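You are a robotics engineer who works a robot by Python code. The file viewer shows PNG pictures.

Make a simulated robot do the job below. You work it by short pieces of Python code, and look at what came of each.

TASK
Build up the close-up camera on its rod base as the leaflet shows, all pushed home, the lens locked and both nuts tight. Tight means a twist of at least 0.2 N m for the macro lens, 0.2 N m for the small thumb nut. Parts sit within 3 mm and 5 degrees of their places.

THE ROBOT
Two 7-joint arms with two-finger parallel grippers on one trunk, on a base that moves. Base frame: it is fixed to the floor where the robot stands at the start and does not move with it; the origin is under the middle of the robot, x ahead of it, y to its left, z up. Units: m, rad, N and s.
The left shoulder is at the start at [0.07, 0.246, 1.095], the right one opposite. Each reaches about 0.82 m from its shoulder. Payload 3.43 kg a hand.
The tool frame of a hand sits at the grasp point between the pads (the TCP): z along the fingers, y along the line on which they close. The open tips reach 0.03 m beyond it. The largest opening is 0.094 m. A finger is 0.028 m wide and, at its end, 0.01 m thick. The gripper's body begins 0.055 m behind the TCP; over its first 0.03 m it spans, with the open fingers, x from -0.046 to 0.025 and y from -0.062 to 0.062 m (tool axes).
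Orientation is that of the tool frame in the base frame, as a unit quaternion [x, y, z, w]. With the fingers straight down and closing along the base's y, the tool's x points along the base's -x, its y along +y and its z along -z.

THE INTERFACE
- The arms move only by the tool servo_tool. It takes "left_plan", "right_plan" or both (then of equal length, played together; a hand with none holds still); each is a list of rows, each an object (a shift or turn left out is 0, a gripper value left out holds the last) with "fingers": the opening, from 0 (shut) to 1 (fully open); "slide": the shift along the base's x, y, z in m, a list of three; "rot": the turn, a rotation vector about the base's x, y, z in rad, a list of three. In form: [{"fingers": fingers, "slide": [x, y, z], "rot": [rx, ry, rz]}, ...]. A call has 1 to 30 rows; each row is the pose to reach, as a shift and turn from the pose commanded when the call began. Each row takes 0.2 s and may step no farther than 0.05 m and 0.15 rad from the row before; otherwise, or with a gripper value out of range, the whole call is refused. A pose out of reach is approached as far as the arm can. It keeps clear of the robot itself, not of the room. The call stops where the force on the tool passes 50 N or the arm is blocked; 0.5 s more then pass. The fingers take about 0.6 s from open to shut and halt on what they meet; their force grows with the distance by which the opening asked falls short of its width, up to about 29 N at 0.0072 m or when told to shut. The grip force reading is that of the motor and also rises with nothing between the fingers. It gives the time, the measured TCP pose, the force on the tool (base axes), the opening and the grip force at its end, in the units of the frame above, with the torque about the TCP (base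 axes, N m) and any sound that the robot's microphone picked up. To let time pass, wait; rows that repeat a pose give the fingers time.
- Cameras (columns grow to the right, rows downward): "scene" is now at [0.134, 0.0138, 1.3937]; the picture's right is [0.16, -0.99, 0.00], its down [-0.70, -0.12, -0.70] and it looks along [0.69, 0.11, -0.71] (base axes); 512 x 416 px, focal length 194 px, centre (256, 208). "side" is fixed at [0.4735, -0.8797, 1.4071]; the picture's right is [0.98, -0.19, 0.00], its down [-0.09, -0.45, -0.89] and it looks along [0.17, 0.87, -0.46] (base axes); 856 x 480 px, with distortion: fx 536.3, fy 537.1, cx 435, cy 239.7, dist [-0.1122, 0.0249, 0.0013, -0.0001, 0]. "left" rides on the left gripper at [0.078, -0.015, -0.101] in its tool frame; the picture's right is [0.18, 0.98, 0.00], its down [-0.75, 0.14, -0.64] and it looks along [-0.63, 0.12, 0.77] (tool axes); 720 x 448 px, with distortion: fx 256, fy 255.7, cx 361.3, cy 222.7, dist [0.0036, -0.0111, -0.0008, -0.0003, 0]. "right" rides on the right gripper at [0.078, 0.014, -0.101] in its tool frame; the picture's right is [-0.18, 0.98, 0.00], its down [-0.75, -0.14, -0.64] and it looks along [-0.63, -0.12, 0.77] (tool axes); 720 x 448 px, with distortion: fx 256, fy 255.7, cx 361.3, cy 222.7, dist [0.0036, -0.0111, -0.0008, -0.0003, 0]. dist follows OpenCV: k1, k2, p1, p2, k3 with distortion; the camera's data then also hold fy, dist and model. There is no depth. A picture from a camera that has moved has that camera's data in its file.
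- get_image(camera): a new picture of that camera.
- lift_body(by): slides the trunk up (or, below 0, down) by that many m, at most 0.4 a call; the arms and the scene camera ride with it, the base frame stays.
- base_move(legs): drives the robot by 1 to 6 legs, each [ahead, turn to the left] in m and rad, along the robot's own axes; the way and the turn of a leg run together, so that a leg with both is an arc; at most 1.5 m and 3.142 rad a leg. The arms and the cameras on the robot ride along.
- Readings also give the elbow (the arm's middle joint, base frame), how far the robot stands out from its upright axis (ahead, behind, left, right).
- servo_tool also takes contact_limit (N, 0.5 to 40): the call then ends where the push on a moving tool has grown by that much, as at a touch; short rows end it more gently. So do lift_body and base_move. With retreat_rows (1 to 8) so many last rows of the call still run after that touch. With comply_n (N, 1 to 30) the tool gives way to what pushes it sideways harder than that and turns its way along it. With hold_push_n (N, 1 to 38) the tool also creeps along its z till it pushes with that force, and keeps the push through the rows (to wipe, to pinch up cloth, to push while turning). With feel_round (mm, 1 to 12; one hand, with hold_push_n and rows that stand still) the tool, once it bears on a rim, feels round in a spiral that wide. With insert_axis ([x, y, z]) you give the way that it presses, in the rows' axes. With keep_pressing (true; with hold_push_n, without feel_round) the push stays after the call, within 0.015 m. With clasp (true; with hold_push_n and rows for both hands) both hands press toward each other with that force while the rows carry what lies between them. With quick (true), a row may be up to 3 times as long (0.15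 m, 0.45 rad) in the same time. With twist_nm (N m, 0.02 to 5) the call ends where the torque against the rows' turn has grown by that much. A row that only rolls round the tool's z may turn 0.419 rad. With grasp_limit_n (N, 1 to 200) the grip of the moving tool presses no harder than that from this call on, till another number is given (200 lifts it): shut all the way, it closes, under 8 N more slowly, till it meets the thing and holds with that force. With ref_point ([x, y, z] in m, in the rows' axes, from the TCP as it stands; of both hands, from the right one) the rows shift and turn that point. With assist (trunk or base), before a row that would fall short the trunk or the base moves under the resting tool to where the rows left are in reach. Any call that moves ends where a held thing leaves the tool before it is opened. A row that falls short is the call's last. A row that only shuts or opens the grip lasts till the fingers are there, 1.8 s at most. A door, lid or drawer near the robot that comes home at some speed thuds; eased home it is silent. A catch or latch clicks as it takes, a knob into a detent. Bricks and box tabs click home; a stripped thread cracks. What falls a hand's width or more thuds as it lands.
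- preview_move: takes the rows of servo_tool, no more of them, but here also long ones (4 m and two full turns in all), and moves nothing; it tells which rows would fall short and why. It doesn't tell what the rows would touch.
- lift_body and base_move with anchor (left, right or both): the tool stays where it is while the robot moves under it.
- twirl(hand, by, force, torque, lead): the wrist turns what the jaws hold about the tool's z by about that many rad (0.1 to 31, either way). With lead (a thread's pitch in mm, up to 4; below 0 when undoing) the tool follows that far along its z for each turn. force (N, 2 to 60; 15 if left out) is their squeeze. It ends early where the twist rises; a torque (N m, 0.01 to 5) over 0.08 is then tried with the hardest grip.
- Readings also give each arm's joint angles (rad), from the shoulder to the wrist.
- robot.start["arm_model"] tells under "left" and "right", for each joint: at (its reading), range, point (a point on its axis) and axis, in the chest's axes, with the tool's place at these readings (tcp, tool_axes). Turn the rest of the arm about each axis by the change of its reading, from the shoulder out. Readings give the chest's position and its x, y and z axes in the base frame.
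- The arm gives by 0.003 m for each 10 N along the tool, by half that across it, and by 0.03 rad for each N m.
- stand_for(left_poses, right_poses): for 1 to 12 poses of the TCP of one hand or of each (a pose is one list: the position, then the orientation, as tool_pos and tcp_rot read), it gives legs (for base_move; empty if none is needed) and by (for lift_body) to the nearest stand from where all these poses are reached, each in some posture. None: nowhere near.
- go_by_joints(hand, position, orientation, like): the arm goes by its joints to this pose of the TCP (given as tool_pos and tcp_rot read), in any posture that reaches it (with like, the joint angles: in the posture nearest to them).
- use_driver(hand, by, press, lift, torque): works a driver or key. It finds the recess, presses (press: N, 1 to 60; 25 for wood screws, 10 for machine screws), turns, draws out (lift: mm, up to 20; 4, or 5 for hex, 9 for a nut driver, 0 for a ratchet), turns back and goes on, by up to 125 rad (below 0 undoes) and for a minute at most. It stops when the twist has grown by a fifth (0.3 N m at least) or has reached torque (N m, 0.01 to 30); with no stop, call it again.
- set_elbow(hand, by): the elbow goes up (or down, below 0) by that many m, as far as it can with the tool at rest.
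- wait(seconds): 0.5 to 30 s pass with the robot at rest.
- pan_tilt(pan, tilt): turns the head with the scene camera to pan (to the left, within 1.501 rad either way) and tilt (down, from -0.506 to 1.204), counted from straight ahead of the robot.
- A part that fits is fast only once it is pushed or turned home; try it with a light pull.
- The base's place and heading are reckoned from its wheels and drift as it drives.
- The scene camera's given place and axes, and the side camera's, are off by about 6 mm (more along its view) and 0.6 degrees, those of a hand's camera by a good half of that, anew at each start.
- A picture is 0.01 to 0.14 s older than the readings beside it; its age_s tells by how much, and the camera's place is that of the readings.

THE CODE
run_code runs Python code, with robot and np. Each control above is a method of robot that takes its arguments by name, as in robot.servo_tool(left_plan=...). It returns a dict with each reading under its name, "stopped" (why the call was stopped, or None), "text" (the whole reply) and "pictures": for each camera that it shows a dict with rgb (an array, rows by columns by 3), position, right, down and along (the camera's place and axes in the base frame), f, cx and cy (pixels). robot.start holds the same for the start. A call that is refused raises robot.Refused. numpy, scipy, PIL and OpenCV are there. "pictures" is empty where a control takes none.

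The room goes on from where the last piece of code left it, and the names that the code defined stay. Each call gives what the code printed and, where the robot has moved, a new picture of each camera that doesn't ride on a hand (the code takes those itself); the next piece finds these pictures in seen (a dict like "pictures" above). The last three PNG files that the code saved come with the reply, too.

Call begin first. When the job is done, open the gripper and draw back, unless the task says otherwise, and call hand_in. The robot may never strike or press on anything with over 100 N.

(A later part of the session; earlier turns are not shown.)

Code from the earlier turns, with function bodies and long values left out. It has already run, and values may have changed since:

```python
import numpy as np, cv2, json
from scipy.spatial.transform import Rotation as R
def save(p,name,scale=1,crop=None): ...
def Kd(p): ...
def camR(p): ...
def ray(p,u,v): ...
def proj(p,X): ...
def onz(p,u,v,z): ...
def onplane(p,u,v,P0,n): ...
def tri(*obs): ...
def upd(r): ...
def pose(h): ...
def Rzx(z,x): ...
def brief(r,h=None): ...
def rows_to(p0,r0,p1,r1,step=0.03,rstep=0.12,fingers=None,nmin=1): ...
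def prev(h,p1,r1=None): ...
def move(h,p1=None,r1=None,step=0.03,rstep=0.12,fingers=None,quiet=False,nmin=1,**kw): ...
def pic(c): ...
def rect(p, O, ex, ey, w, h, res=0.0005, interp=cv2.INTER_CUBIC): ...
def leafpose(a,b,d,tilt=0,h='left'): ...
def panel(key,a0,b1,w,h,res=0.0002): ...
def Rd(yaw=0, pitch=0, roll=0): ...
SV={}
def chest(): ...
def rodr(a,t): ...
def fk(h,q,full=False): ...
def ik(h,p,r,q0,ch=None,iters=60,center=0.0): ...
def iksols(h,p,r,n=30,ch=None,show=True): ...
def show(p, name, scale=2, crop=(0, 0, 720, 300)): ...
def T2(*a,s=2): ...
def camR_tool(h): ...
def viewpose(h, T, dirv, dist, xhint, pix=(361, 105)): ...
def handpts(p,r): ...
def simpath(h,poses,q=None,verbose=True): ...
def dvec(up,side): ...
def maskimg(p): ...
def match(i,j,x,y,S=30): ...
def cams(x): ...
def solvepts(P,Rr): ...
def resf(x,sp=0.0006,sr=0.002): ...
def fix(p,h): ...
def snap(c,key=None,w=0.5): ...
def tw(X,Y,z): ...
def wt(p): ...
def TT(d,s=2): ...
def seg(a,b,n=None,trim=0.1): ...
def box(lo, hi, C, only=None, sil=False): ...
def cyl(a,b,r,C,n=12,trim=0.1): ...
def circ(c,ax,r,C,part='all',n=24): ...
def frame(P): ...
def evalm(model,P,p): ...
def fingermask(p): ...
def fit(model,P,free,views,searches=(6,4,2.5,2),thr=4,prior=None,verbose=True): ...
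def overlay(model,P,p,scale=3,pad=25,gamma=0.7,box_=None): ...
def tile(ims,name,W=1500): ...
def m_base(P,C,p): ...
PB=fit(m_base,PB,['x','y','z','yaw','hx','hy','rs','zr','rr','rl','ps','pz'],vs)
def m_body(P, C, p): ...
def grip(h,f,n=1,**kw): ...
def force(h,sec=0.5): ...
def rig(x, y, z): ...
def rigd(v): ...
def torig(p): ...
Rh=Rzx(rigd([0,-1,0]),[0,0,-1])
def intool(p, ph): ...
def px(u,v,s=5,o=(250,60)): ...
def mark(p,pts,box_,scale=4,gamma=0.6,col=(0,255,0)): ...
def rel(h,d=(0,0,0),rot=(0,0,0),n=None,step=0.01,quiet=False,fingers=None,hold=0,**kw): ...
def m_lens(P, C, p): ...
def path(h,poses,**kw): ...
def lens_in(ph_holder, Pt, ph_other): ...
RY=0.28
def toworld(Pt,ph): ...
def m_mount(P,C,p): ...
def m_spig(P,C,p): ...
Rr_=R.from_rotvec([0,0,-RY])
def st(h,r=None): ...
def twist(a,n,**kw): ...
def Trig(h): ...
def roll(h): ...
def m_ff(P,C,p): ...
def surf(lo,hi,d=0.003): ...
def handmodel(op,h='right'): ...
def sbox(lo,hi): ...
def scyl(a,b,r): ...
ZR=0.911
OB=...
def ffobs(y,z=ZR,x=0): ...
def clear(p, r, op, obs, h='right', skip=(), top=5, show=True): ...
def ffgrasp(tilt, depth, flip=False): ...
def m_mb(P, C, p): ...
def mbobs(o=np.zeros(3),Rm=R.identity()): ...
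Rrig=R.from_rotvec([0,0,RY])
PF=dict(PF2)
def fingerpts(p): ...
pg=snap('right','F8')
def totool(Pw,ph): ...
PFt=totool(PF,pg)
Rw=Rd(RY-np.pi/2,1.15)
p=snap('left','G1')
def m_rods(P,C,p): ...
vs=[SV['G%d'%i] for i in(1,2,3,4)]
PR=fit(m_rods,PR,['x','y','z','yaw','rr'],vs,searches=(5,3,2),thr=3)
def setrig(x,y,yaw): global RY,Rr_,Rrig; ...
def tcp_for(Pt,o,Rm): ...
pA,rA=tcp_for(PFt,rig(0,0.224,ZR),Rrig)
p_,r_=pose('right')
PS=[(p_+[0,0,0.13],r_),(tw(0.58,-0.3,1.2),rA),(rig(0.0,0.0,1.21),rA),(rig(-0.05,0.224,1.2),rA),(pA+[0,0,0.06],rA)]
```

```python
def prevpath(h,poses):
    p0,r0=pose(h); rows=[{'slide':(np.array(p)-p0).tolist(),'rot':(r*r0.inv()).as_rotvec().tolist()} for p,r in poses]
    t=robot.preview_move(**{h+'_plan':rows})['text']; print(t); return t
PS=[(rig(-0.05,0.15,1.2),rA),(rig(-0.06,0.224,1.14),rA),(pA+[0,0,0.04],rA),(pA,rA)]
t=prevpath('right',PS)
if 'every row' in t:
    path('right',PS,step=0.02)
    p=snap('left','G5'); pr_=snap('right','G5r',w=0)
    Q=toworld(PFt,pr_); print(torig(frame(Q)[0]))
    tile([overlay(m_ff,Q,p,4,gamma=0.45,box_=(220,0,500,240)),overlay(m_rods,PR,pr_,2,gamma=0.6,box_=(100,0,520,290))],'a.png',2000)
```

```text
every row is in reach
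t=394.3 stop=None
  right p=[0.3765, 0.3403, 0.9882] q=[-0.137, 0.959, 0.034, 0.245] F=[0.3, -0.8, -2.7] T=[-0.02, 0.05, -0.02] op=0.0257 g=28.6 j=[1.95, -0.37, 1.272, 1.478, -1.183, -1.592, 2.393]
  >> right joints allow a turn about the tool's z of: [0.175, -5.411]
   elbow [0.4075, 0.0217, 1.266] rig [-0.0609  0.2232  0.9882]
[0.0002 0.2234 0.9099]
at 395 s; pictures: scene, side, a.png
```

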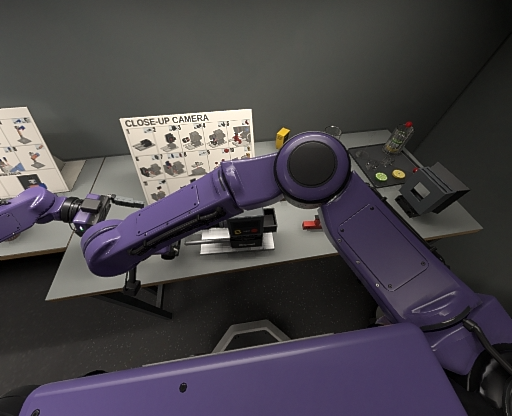

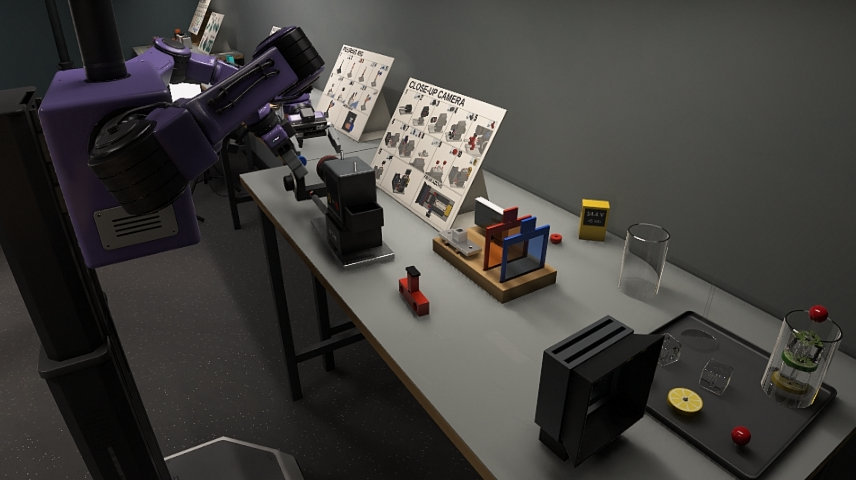

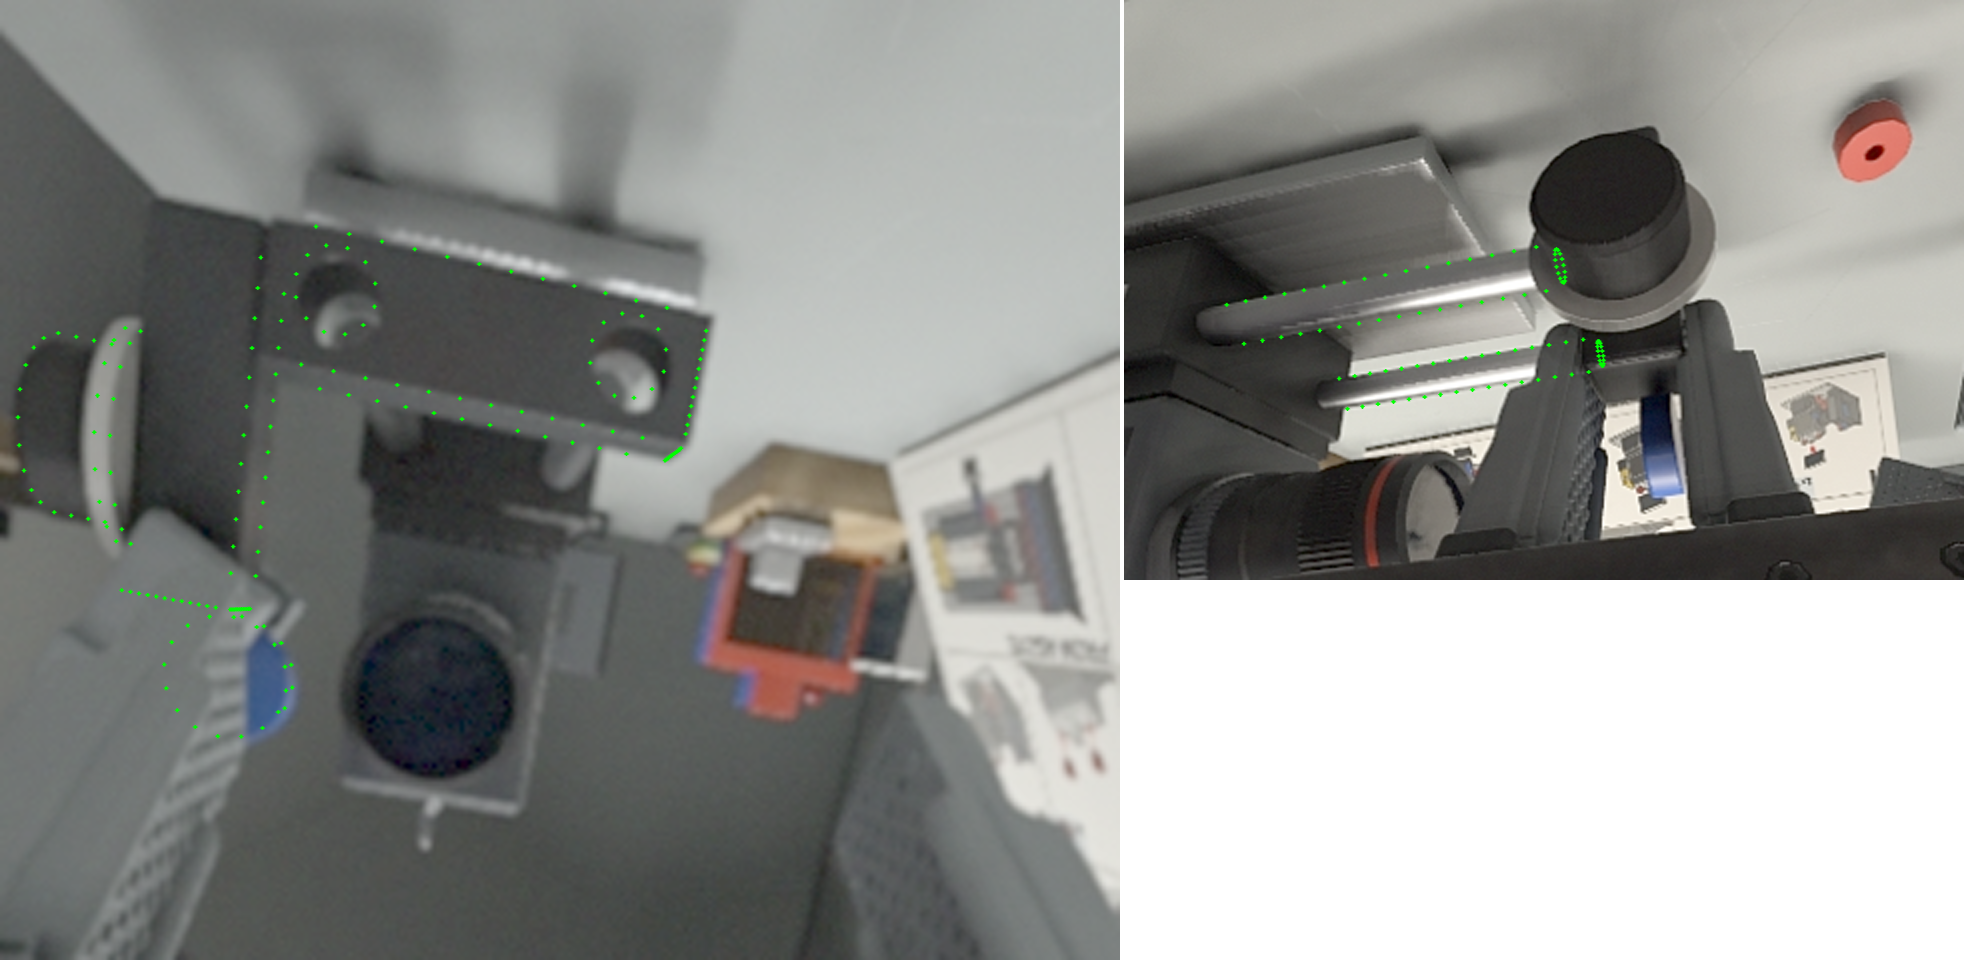

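```python
def m_face(P,C,p):
    y=P['hy']; h=P['hh']; L=[]
    for s in(-1,1): L+=circ([s*0.03,y,0],[0,1,0],P['hr'],C,n=24)
    on=np.ones(12,bool)
    L+=[seg([-.04,y,-h],[.045,y,-h])+(on,),seg([-.04,y,h],[.045,y,h])+(on,),seg([.045,y,-h],[.045,y,h])+(on,),seg([-.04,-y,h],[.045,-y,h])+(on,)]
    return L
def relfit(p,c,hy,model=m_face,free=('x','z','ry','hr','hh'),**kw):
    # work in rig frame
    q=dict(p); q['position']=torig(p['position']); 
    for k in('right','down','along'): q[k]=Rr_.apply(p[k])
    q['tp']=torig(p['tp']); q['tq']=Rr_*p['tq']
    P=dict(x=c[0],y=c[1],z=c[2],yaw=0,rx=0,ry=0,hy=hy,hh=0.013,hr=0.008); P.update(kw)
    P=fit(model,P,list(free),[q],searches=(4,3,2),thr=2); return P,q
P_,q_=relfit(p,[0.0,0.2234,0.9125],0.0125)
def rigpic(p):
    q=dict(p); q['position']=torig(p['position'])
    for k in('right','down','along'): q[k]=Rr_.apply(p[k])
    q['tp']=torig(p['tp']); q['tq']=Rr_*p['tq']; return q
PRr=dict(x=0,y=0,z=ZR,yaw=0,rr=0.0076,rl=0.195,re=0.0055)
g4=rigpic(SV['G4']); P4=fit(m_rods,PRr,['x','z','ry'] if False else ['x','z'],[g4],searches=(3,2),thr=2)
print('left cam poses',torig(SV['G4']['position']),torig(p['position']))
tile([overlay(m_face,P_,q_,8,gamma=0.45,pad=12),overlay(m_rods,P4,g4,8,gamma=0.45,pad=12)],'a.png',2000)
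```

```text
n [94] mad 0.29 x=0.0013(0.1) z=0.9120(0.1) ry=0.0072(3.2) hr=0.0078(0.1) hh=0.0127(0.1)
n [92] mad 0.30 x=-0.0000(0.1) z=0.9100(0.1)
left cam poses [0.0062 0.4687 0.9632] [0.0074 0.4686 0.963 ]
at 395 s; pictures: a.png
```

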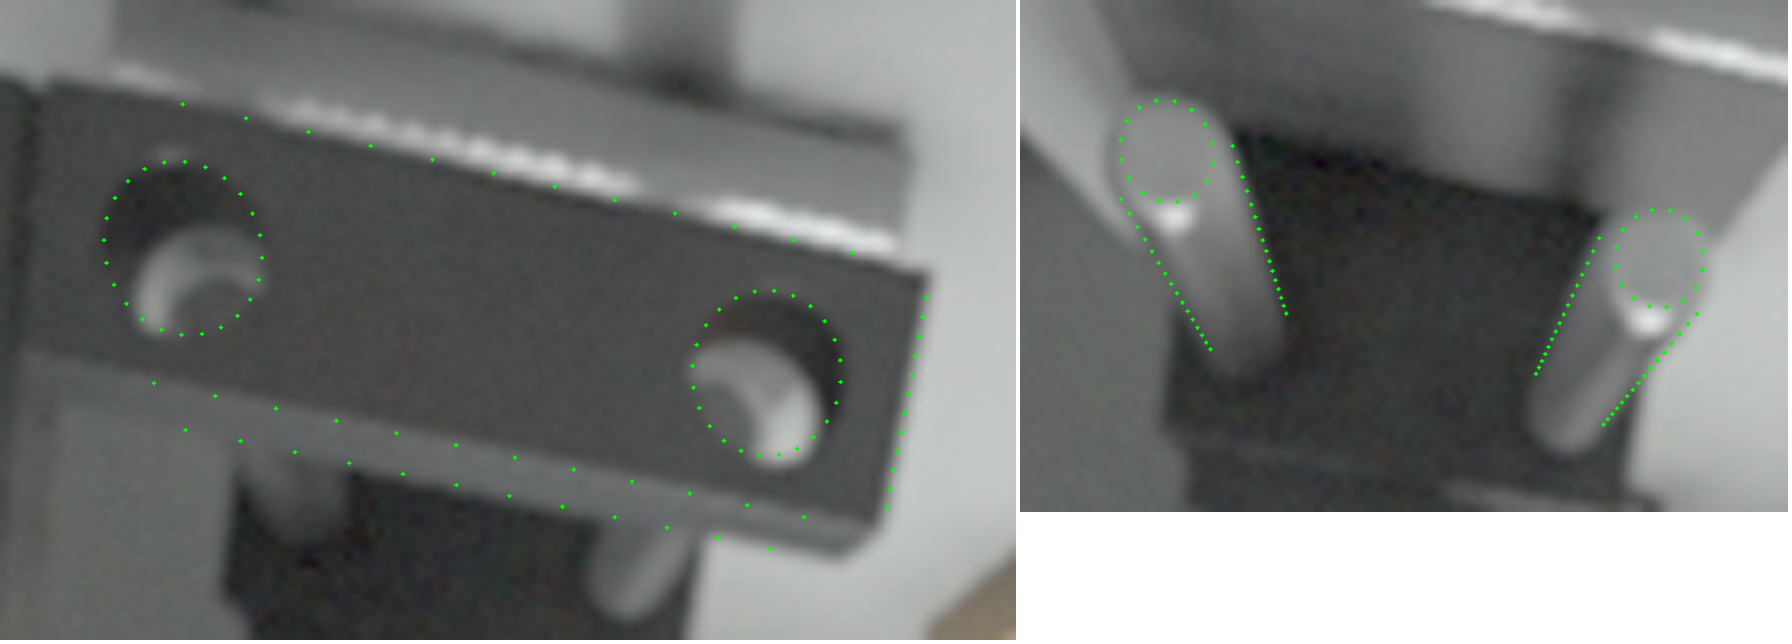

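```python
def gray(p): return cv2.GaussianBlur(np.sqrt(cv2.cvtColor(p['rgb'],cv2.COLOR_RGB2GRAY).astype(np.float32)),(0,0),0.8)
def shift(p,pref,box_,S=8):
    x0,y0,x1,y1=box_; t=gray(pref)[y0:y1,x0:x1]; g=gray(p)
    c=cv2.matchTemplate(g[y0-S:y1+S,x0-S:x1+S],t,cv2.TM_CCOEFF_NORMED); _,mx,_,(a,b)=cv2.minMaxLoc(c)
    a=min(max(a,1),2*S-1); b=min(max(b,1),2*S-1)
    da=0.5*(c[b,a-1]-c[b,a+1])/(c[b,a-1]-2*c[b,a]+c[b,a+1]); db=0.5*(c[b-1,a]-c[b+1,a])/(c[b-1,a]-2*c[b,a]+c[b+1,a])
    return np.array([a-S+da,b-S+db]),mx
def reloc(p,pref,box_):
    s,mx=shift(p,pref,box_); print('shift',s.round(2),round(mx,3))
    q=dict(pref); q['rgb']=p['rgb']; q['cx']=pref['cx']+s[0]; q['cy']=pref['cy']+s[1]; return q
print(shift(p,SV['G4'],(390,140,460,190)),shift(p,SV['G4'],(305,150,360,215)))
q=reloc(p,SV['G4'],(305,150,360,215))
P_,q_=relfit(q,[0.0,0.2234,0.912],0.0125)
```

```text
(array([-0.0674, -0.203 ], dtype=float32), 0.9972929358482361) (array([-0.0694, -0.6258], dtype=float32), 0.9488670229911804)
shift [-0.07 -0.63] 0.949
n [94] mad 0.29 x=0.0005(0.1) z=0.9127(0.1) ry=0.0064(3.0) hr=0.0078(0.1) hh=0.0127(0.1)
at 395 s; pictures: none, as the robot has not moved
```

```python
r=rel('right',rigd([-0.0005,-0.012,-0.0023]),n=4,hold=1); st('right')
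p=snap('left','G6'); q=reloc(p,SV['G4'],(390,140,460,190))
P_,q_=relfit(q,[0.0,0.2114,0.910],0.0125,free=('x','z','ry'),hr=0.0078,hh=0.0127)
tile([overlay(m_face,P_,q_,8,gamma=0.45,pad=12)],'a.png',2000)
```

```text
t=395.9 stop=None
  right p=[0.3794, 0.3284, 0.9874] q=[-0.137, 0.959, 0.034, 0.245] F=[0.2, 0.0, -1.8] T=[0.0, 0.07, -0.01] op=0.0257 g=28.8 j=[1.943, -0.33, 1.274, 1.534, -1.204, -1.597, 2.416]
  >> right joints allow a turn about the tool's z of: [0.524, -5.411]
   rig [-0.0614  0.211   0.9874] Frig [ 0.2 -0.1 -1.8]
 right rig [-0.0614  0.211   0.9874] z [ 0.479  0.001 -0.878] x [-0.878 -0.006 -0.479] F [ 0.2 -0.1 -1.8] T [ 0.02  0.07 -0.01] op 0.0257
shift [-0.08 -0.21] 0.997
n [93] mad 0.48 x=0.0003(0.1) z=0.9097(0.1) ry=0.0088(3.9)
at 396 s; pictures: scene, side, a.png
```

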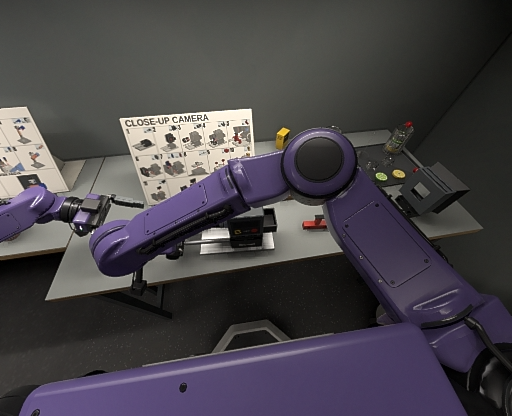

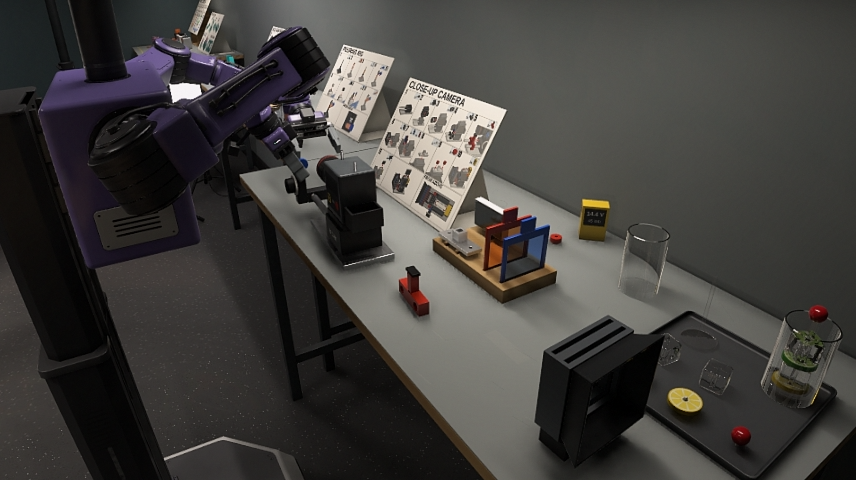

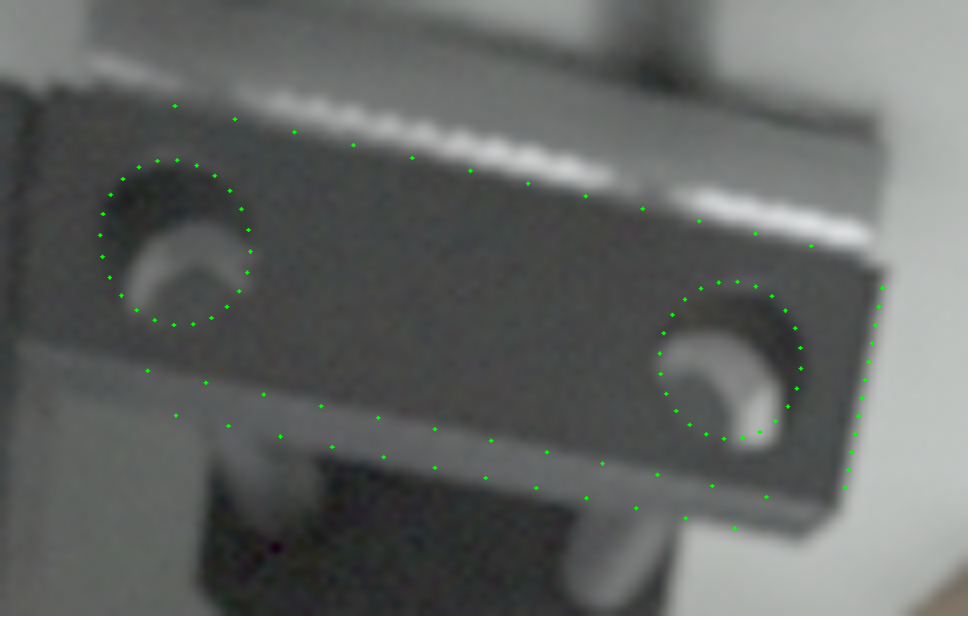

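```python
r=rel('right',rigd([0,-0.035,0]),step=0.002,contact_limit=4); upd(robot.wait(seconds=0.5)); st('right')
p=snap('left','G7',w=0); pr_=snap('right','G7r',w=0)
tile([mark(p,[],(260,20,460,160),5,0.45),mark(pr_,[],(150,40,480,290),3,0.6)],'a.png',2000)
```

```text
t=399.2 stop=stopped in row 11 (right hand): the force on the tool changed by as much as was asked; the commanded pose now lies on the row's line, as far along as the tool got
  right p=[0.3823, 0.3122, 0.9883] q=[-0.137, 0.959, 0.033, 0.245] F=[-0.4, -0.1, -2.3] T=[-0.04, 0.07, -0.01] op=0.0257 g=29.2 j=[1.97, -0.279, 1.262, 1.613, -1.206, -1.576, 2.433]
  >> right joints allow a turn about the tool's z of: [0.524, -5.585] | stopped in row 11 (right hand): the force on the tool changed by as much as was asked; the commanded pose now lies on the row's line, as far along as the tool got
   rig [-0.0631  0.1946  0.9883] Frig [-0.4  0.  -2.3]
 right rig [-0.0631  0.1945  0.9883] z [ 0.479  0.001 -0.878] x [-0.878 -0.006 -0.479] F [-0.5 -0.1 -2.3] T [-0.01  0.11 -0.06] op 0.0257
at 400 s; pictures: scene, side, a.png
```

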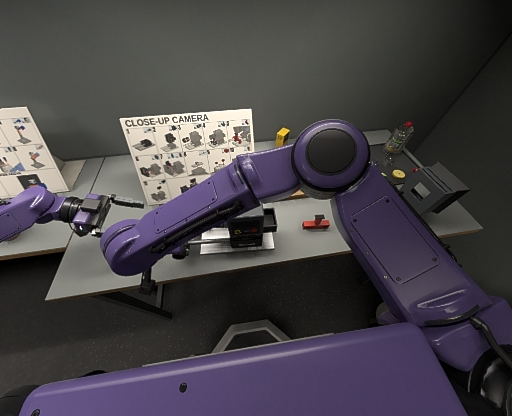

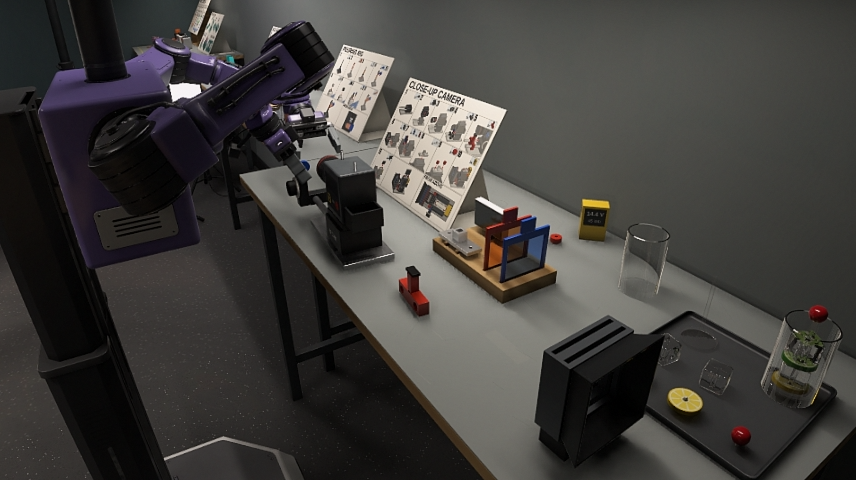

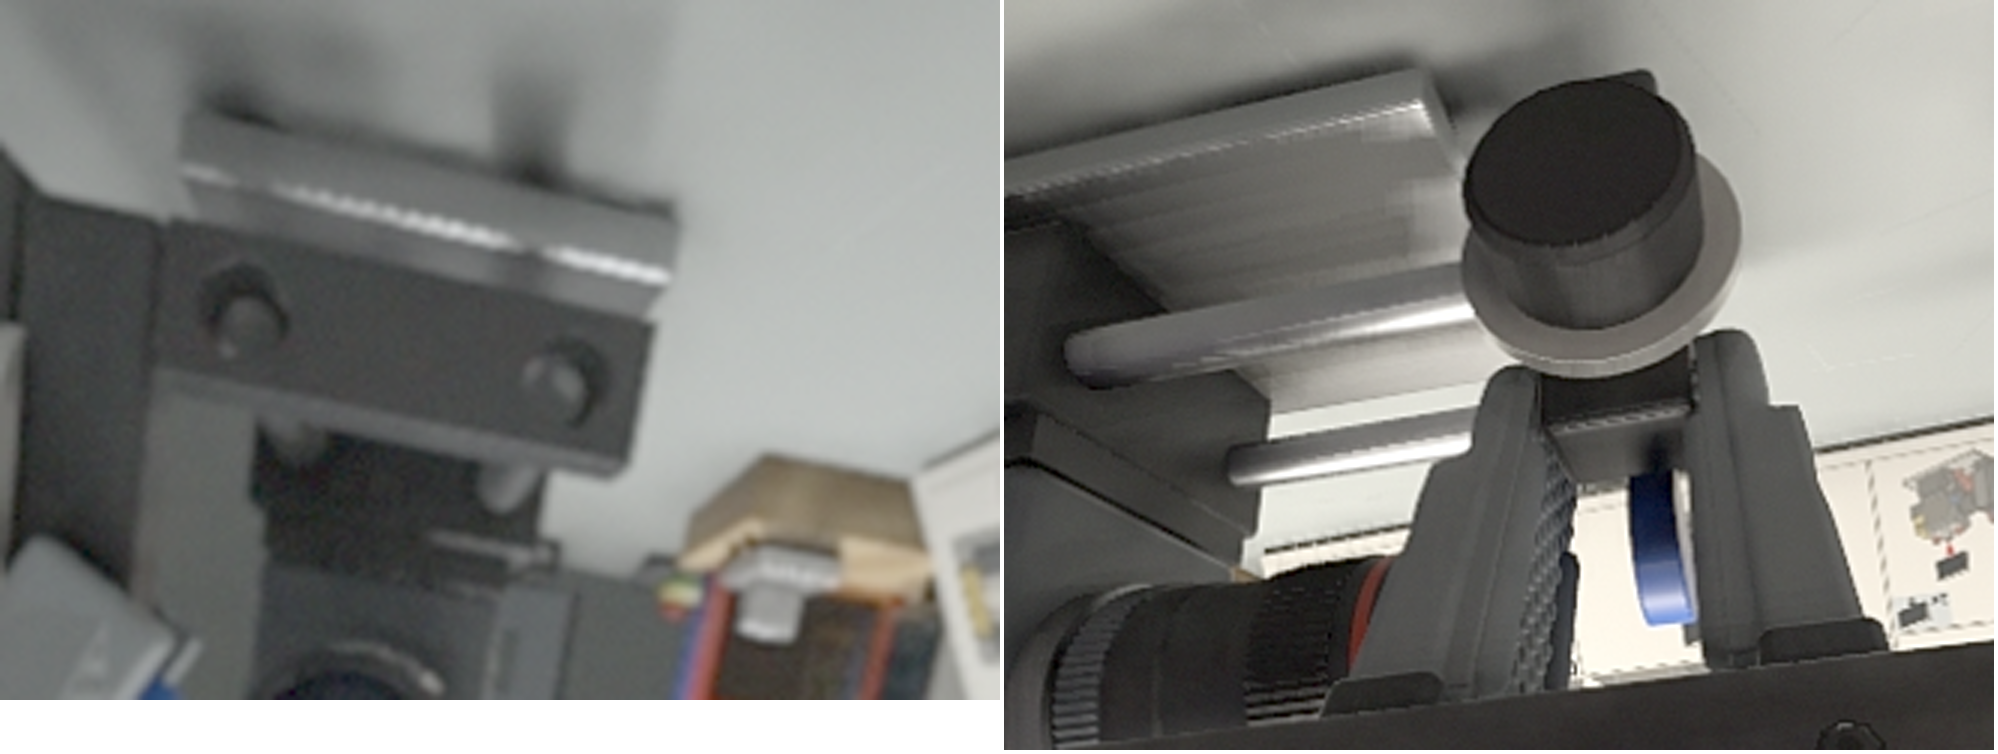

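```python
def basecheck(key=None,ref='G4'):
    p=snap('left',key,w=0); a=shift(p,SV[ref],(390,140,460,190)); b=shift(p,SV[ref],(290,36,402,70)); print('   base shift px',(b[0]-a[0]).round(2),round(b[1],2)); return p
r=rel('right',rigd([0,-0.04,0]),step=0.002,contact_limit=7); upd(robot.wait(seconds=0.5)); st('right')
p=basecheck('G8'); pr_=snap('right','G8r',w=0)
tile([mark(p,[],(260,20,460,200),5,0.45),mark(pr_,[],(150,40,480,290),3,0.6)],'a.png',2000)
```

```text
t=404.1 stop=None
  right p=[0.3947, 0.2743, 0.9881] q=[-0.137, 0.959, 0.034, 0.245] F=[-0.1, 0.1, -2.1] T=[0.01, 0.03, -0.02] op=0.0257 g=29.2 j=[2.005, -0.159, 1.243, 1.782, -1.241, -1.548, 2.47]
  >> right joints allow a turn about the tool's z of: [0.524, -5.585]
   rig [-0.0615  0.1548  0.9881] Frig [-0.1  0.1 -2.1]
 right rig [-0.0614  0.1549  0.9882] z [ 0.479  0.001 -0.878] x [-0.878 -0.006 -0.479] F [-0.6 -0.8 -2.1] T [-0.03  0.05  0.01] op 0.0257
   base shift px [-0.12 -0.76] 0.94
at 405 s; pictures: scene, side, a.png
```

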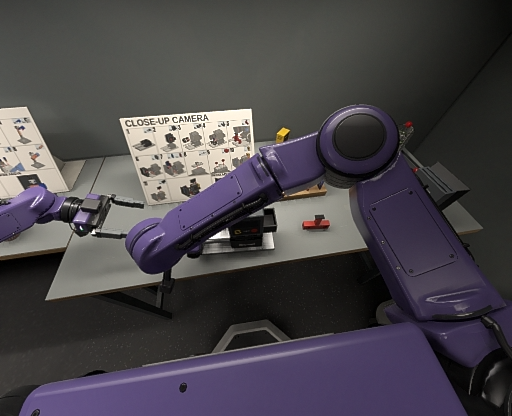

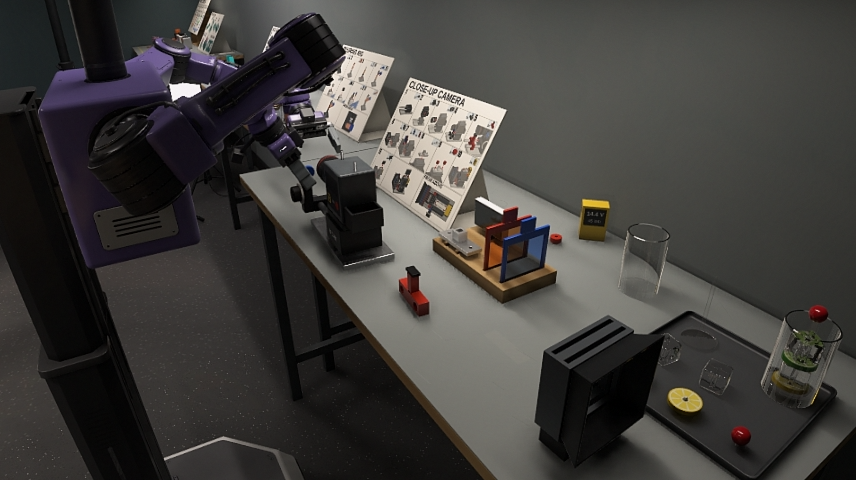

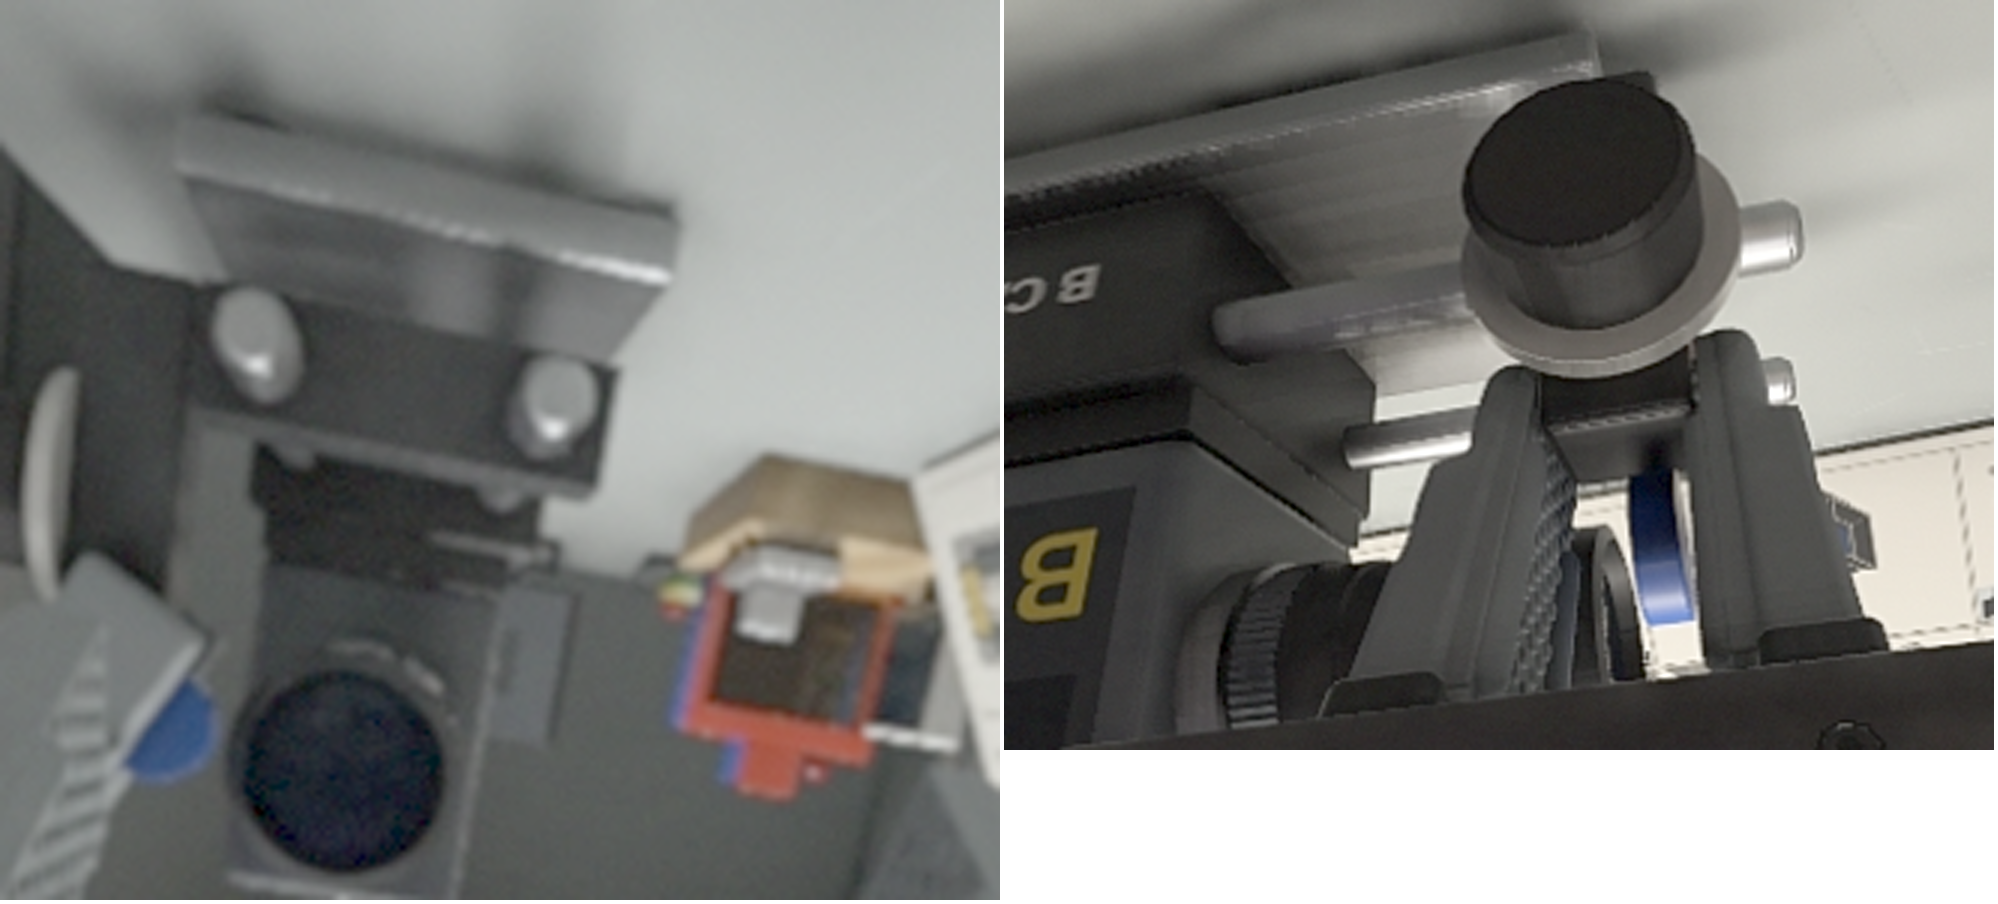

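```python
p_,r_=pose('right'); pg_=torig(p_); rg_=Rr_*r_
for y in(0.083,0.079,0.0625): clear([pg_[0],y,pg_[2]],rg_,0.0257,OB)
r=rel('right',rigd([0,-0.04,0]),step=0.002,contact_limit=7,quiet=True)
if not r['stopped']: r=rel('right',rigd([0,-0.033,0]),step=0.002,contact_limit=7)
upd(robot.wait(seconds=0.5)); st('right')
p=basecheck('G9'); pr_=snap('right','G9r',w=0)
tile([mark(p,[],(260,20,460,200),5,0.45),mark(pr_,[],(150,40,480,290),3,0.6)],'a.png',2000)
```

```text
fingerM/body 5.3, fingerM/mount 10.5, fingerM/lens 12.0, fingerP/lens 12.2, body/body 15.4
   fingerM/body 3.2, fingerM/mount 10.5, fingerM/lens 12.0, fingerP/lens 12.2, body/body 15.4
   fingerM/body -5.4, fingerM/mount 10.6, fingerP/lens 12.2, body/body 15.4, fingerM/lens 15.8
t=412.9 stop=None
  right p=[0.4155, 0.2037, 0.9874] q=[-0.137, 0.959, 0.034, 0.245] F=[-0.1, 0.1, -2.4] T=[-0.03, 0.05, -0.04] op=0.0257 g=29.1 j=[2.053, 0.066, 1.201, 2.053, -1.311, -1.518, 2.506]
  >> right joints allow a turn about the tool's z of: [0.524, -5.585]
   rig [-0.0609  0.0812  0.9874] Frig [-0.1  0.1 -2.4]
 right rig [-0.0609  0.0812  0.9875] z [ 0.479  0.001 -0.878] x [-0.878 -0.006 -0.479] F [-0.3 -0.5 -2.2] T [-0.01  0.02  0.  ] op 0.0257
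   base shift px [0.18 0.07] 0.96
at 413 s; pictures: scene, side, a.png
```

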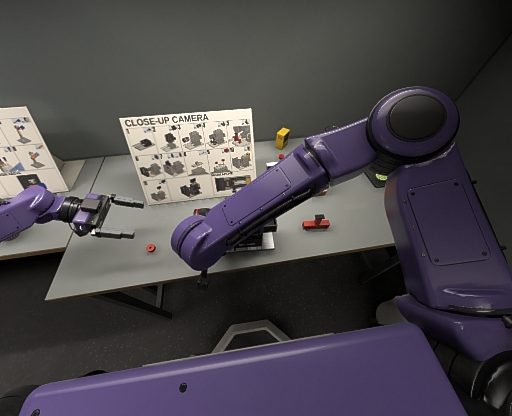

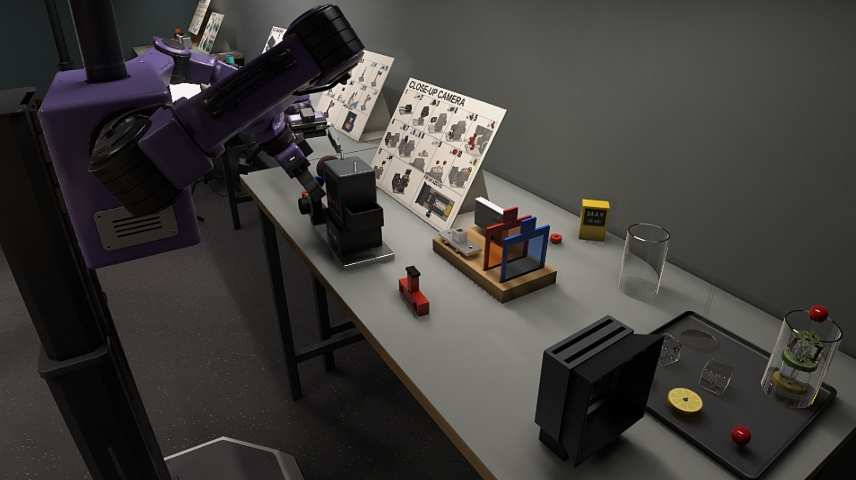

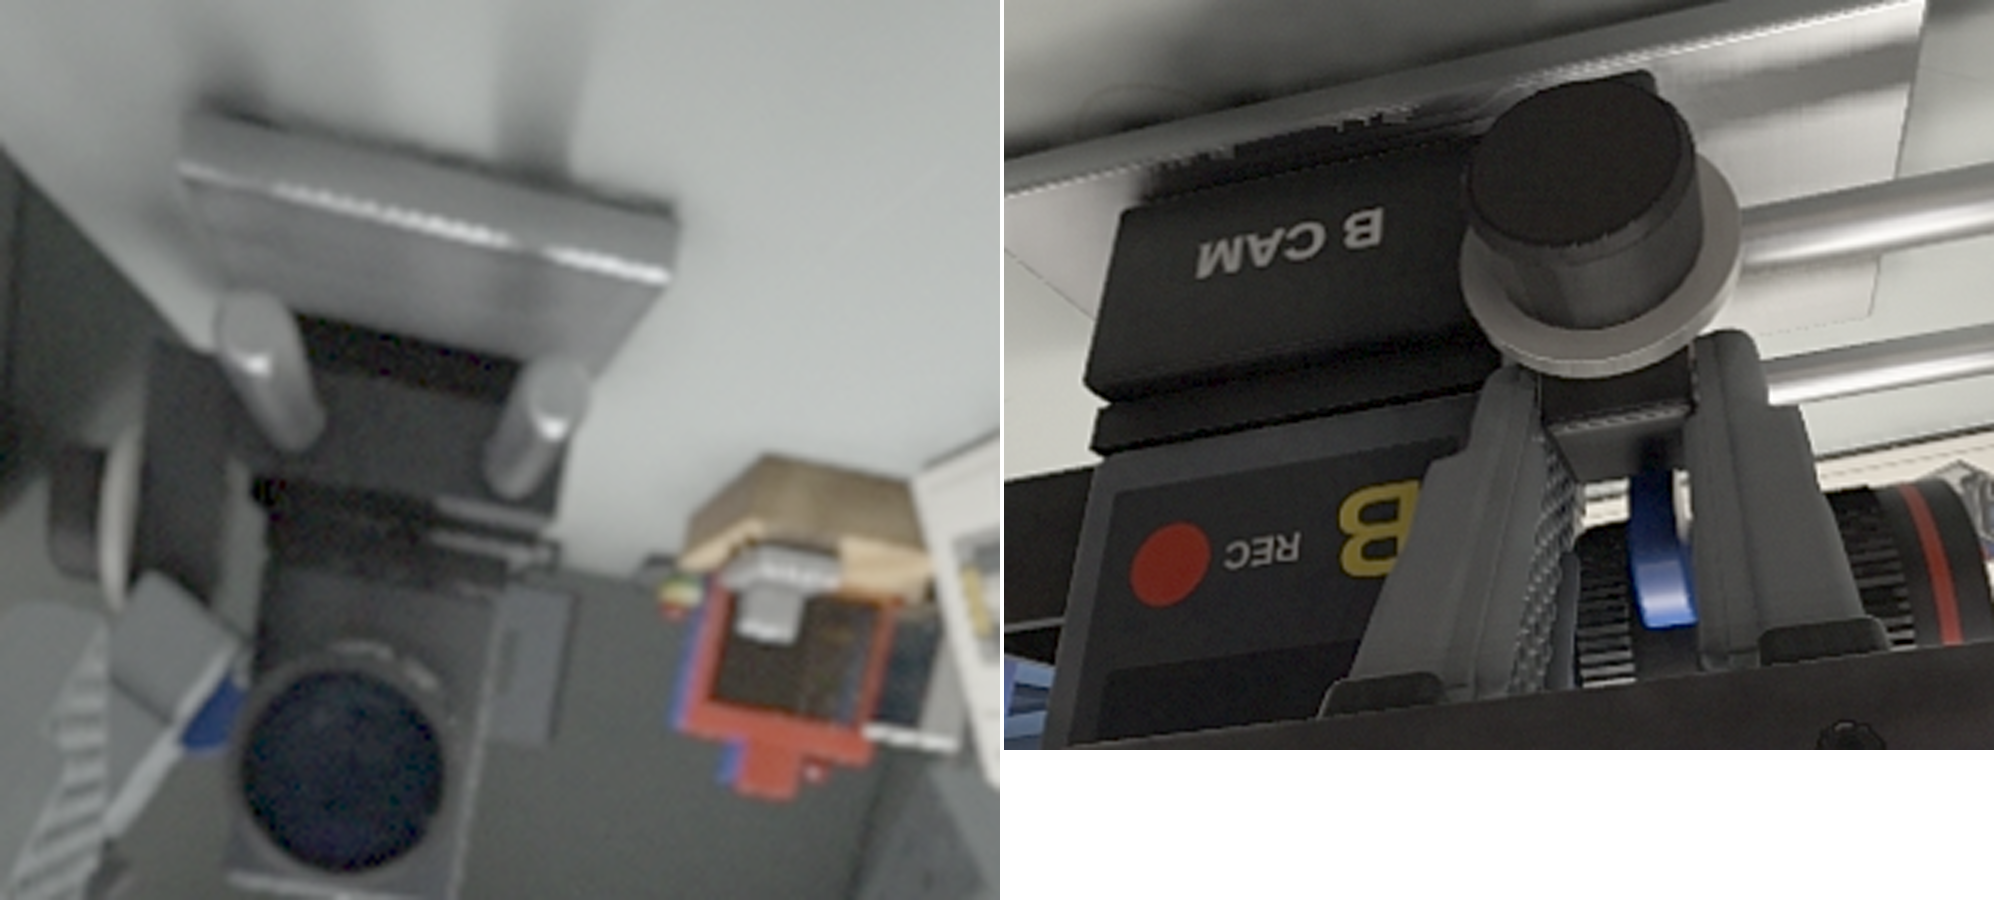

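```python
p_,r_=pose('right'); pg_=torig(p_); rg_=Rr_*r_
dz=rg_.apply([0,0,-0.012])+[-0.001,0,0]
clear([pg_[0]+dz[0],0.0625,pg_[2]+dz[2]],rg_,0.0257,{**OB,'body':sbox([-.0385,-.05,.93],[.0385,.05,1.045]),**ffobs(0.0625)},skip=[('finger','fftower')])
grip('right',0.031/0.094); st('right')
rel('right',rigd(dz),n=3,quiet=True,contact_limit=4); st('right')
grip('right',0.0); st('right')
pr_=snap('right','G10r')
save(mark(pr_,[],(150,40,480,290),3,0.6),'a.png')
```

```text
fingerM/body 2.4, fingerP/ffdisc 2.7, fingerM/ffdisc 2.9, fingerP/ffgear 5.9, fingerP/ffknob 9.3
 right rig [-0.0606  0.0809  0.9875] z [ 0.479  0.001 -0.878] x [-0.878 -0.006 -0.479] F [ 0.1 -0.   0.1] T [ 0.    0.   -0.02] op 0.0307
 right rig [-0.0698  0.082   0.9983] z [ 0.479  0.001 -0.878] x [-0.878 -0.006 -0.479] F [ 0.1 -0.4  0.3] T [-0.01 -0.02  0.  ] op 0.0307
 right rig [-0.07    0.0819  0.9983] z [ 0.479 -0.001 -0.878] x [-0.878 -0.006 -0.479] F [-1.1 -0.9  0.4] T [-0.02 -0.02 -0.04] op 0.0255
at 417 s; pictures: scene, side, a.png
```

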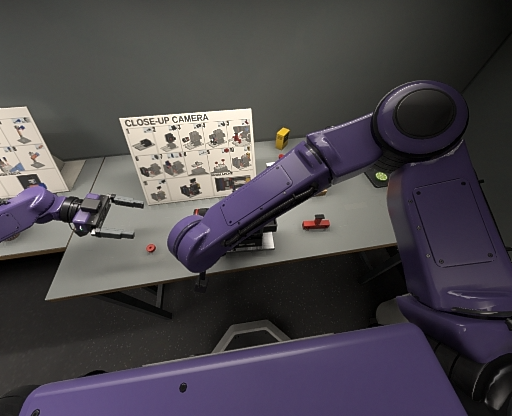

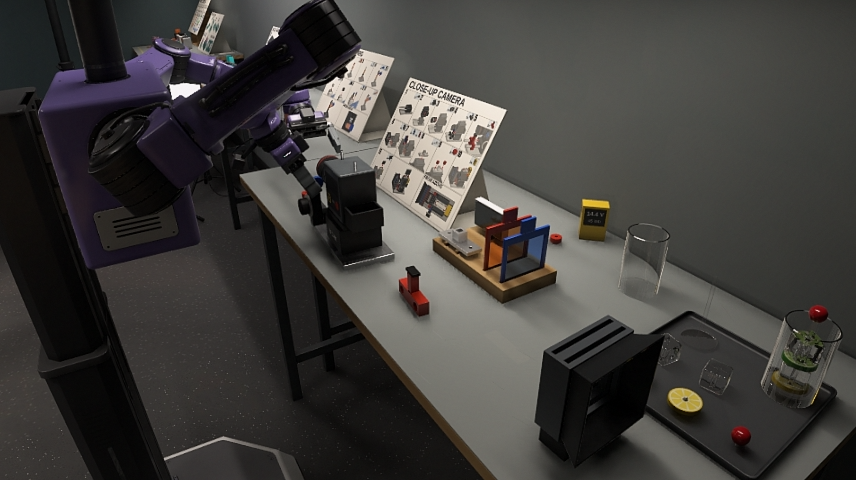

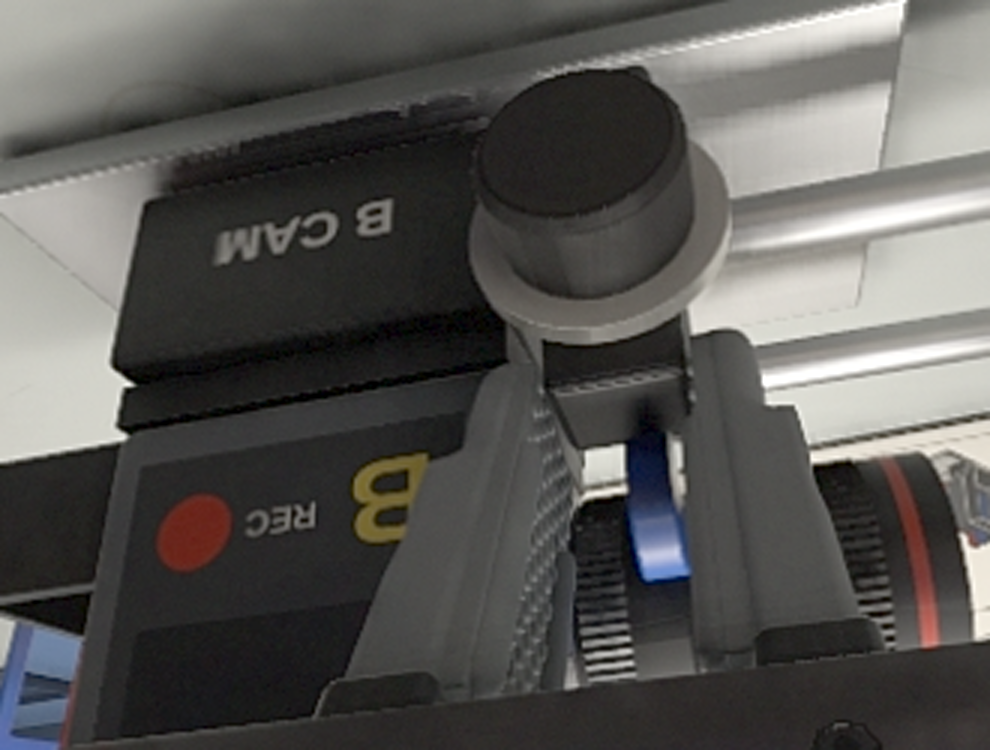

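```python
r=rel('right',rigd([0,-0.024,0]),step=0.001,contact_limit=6)
upd(robot.wait(seconds=0.5)); st('right')
p=basecheck('G11'); pr_=snap('right','G11r',w=0)
tile([mark(p,[],(260,20,460,200),5,0.45),mark(pr_,[],(150,40,480,290),3,0.5)],'a.png',2000)
```

```text
t=420.3 stop=stopped in row 14 (right hand): the force on the tool changed by as much as was asked; the commanded pose now lies on the row's line, as far along as the tool got
  right p=[0.4103, 0.1921, 0.9983] q=[-0.142, 0.958, 0.04, 0.245] F=[-1.2, -0.2, 0.3] T=[0.0, 0.01, 0.06] op=0.0255 g=29.2 j=[2.093, 0.105, 1.21, 2.11, -1.297, -1.504, 2.505]
  >> right joints allow a turn about the tool's z of: [0.524, -5.934] | stopped in row 14 (right hand): the force on the tool changed by as much as was asked; the commanded pose now lies on the row's line, as far along as the tool got
   rig [-0.0691  0.0714  0.9983] Frig [-1.2  0.1  0.3]
 right rig [-0.069   0.0715  0.9984] z [ 0.479  0.014 -0.878] x [-0.878 -0.006 -0.479] F [1.4 0.9 0.2] T [0.06 0.03 0.08] op 0.0255
   base shift px [0.1  0.14] 0.97
at 421 s; pictures: scene, side, a.png
```

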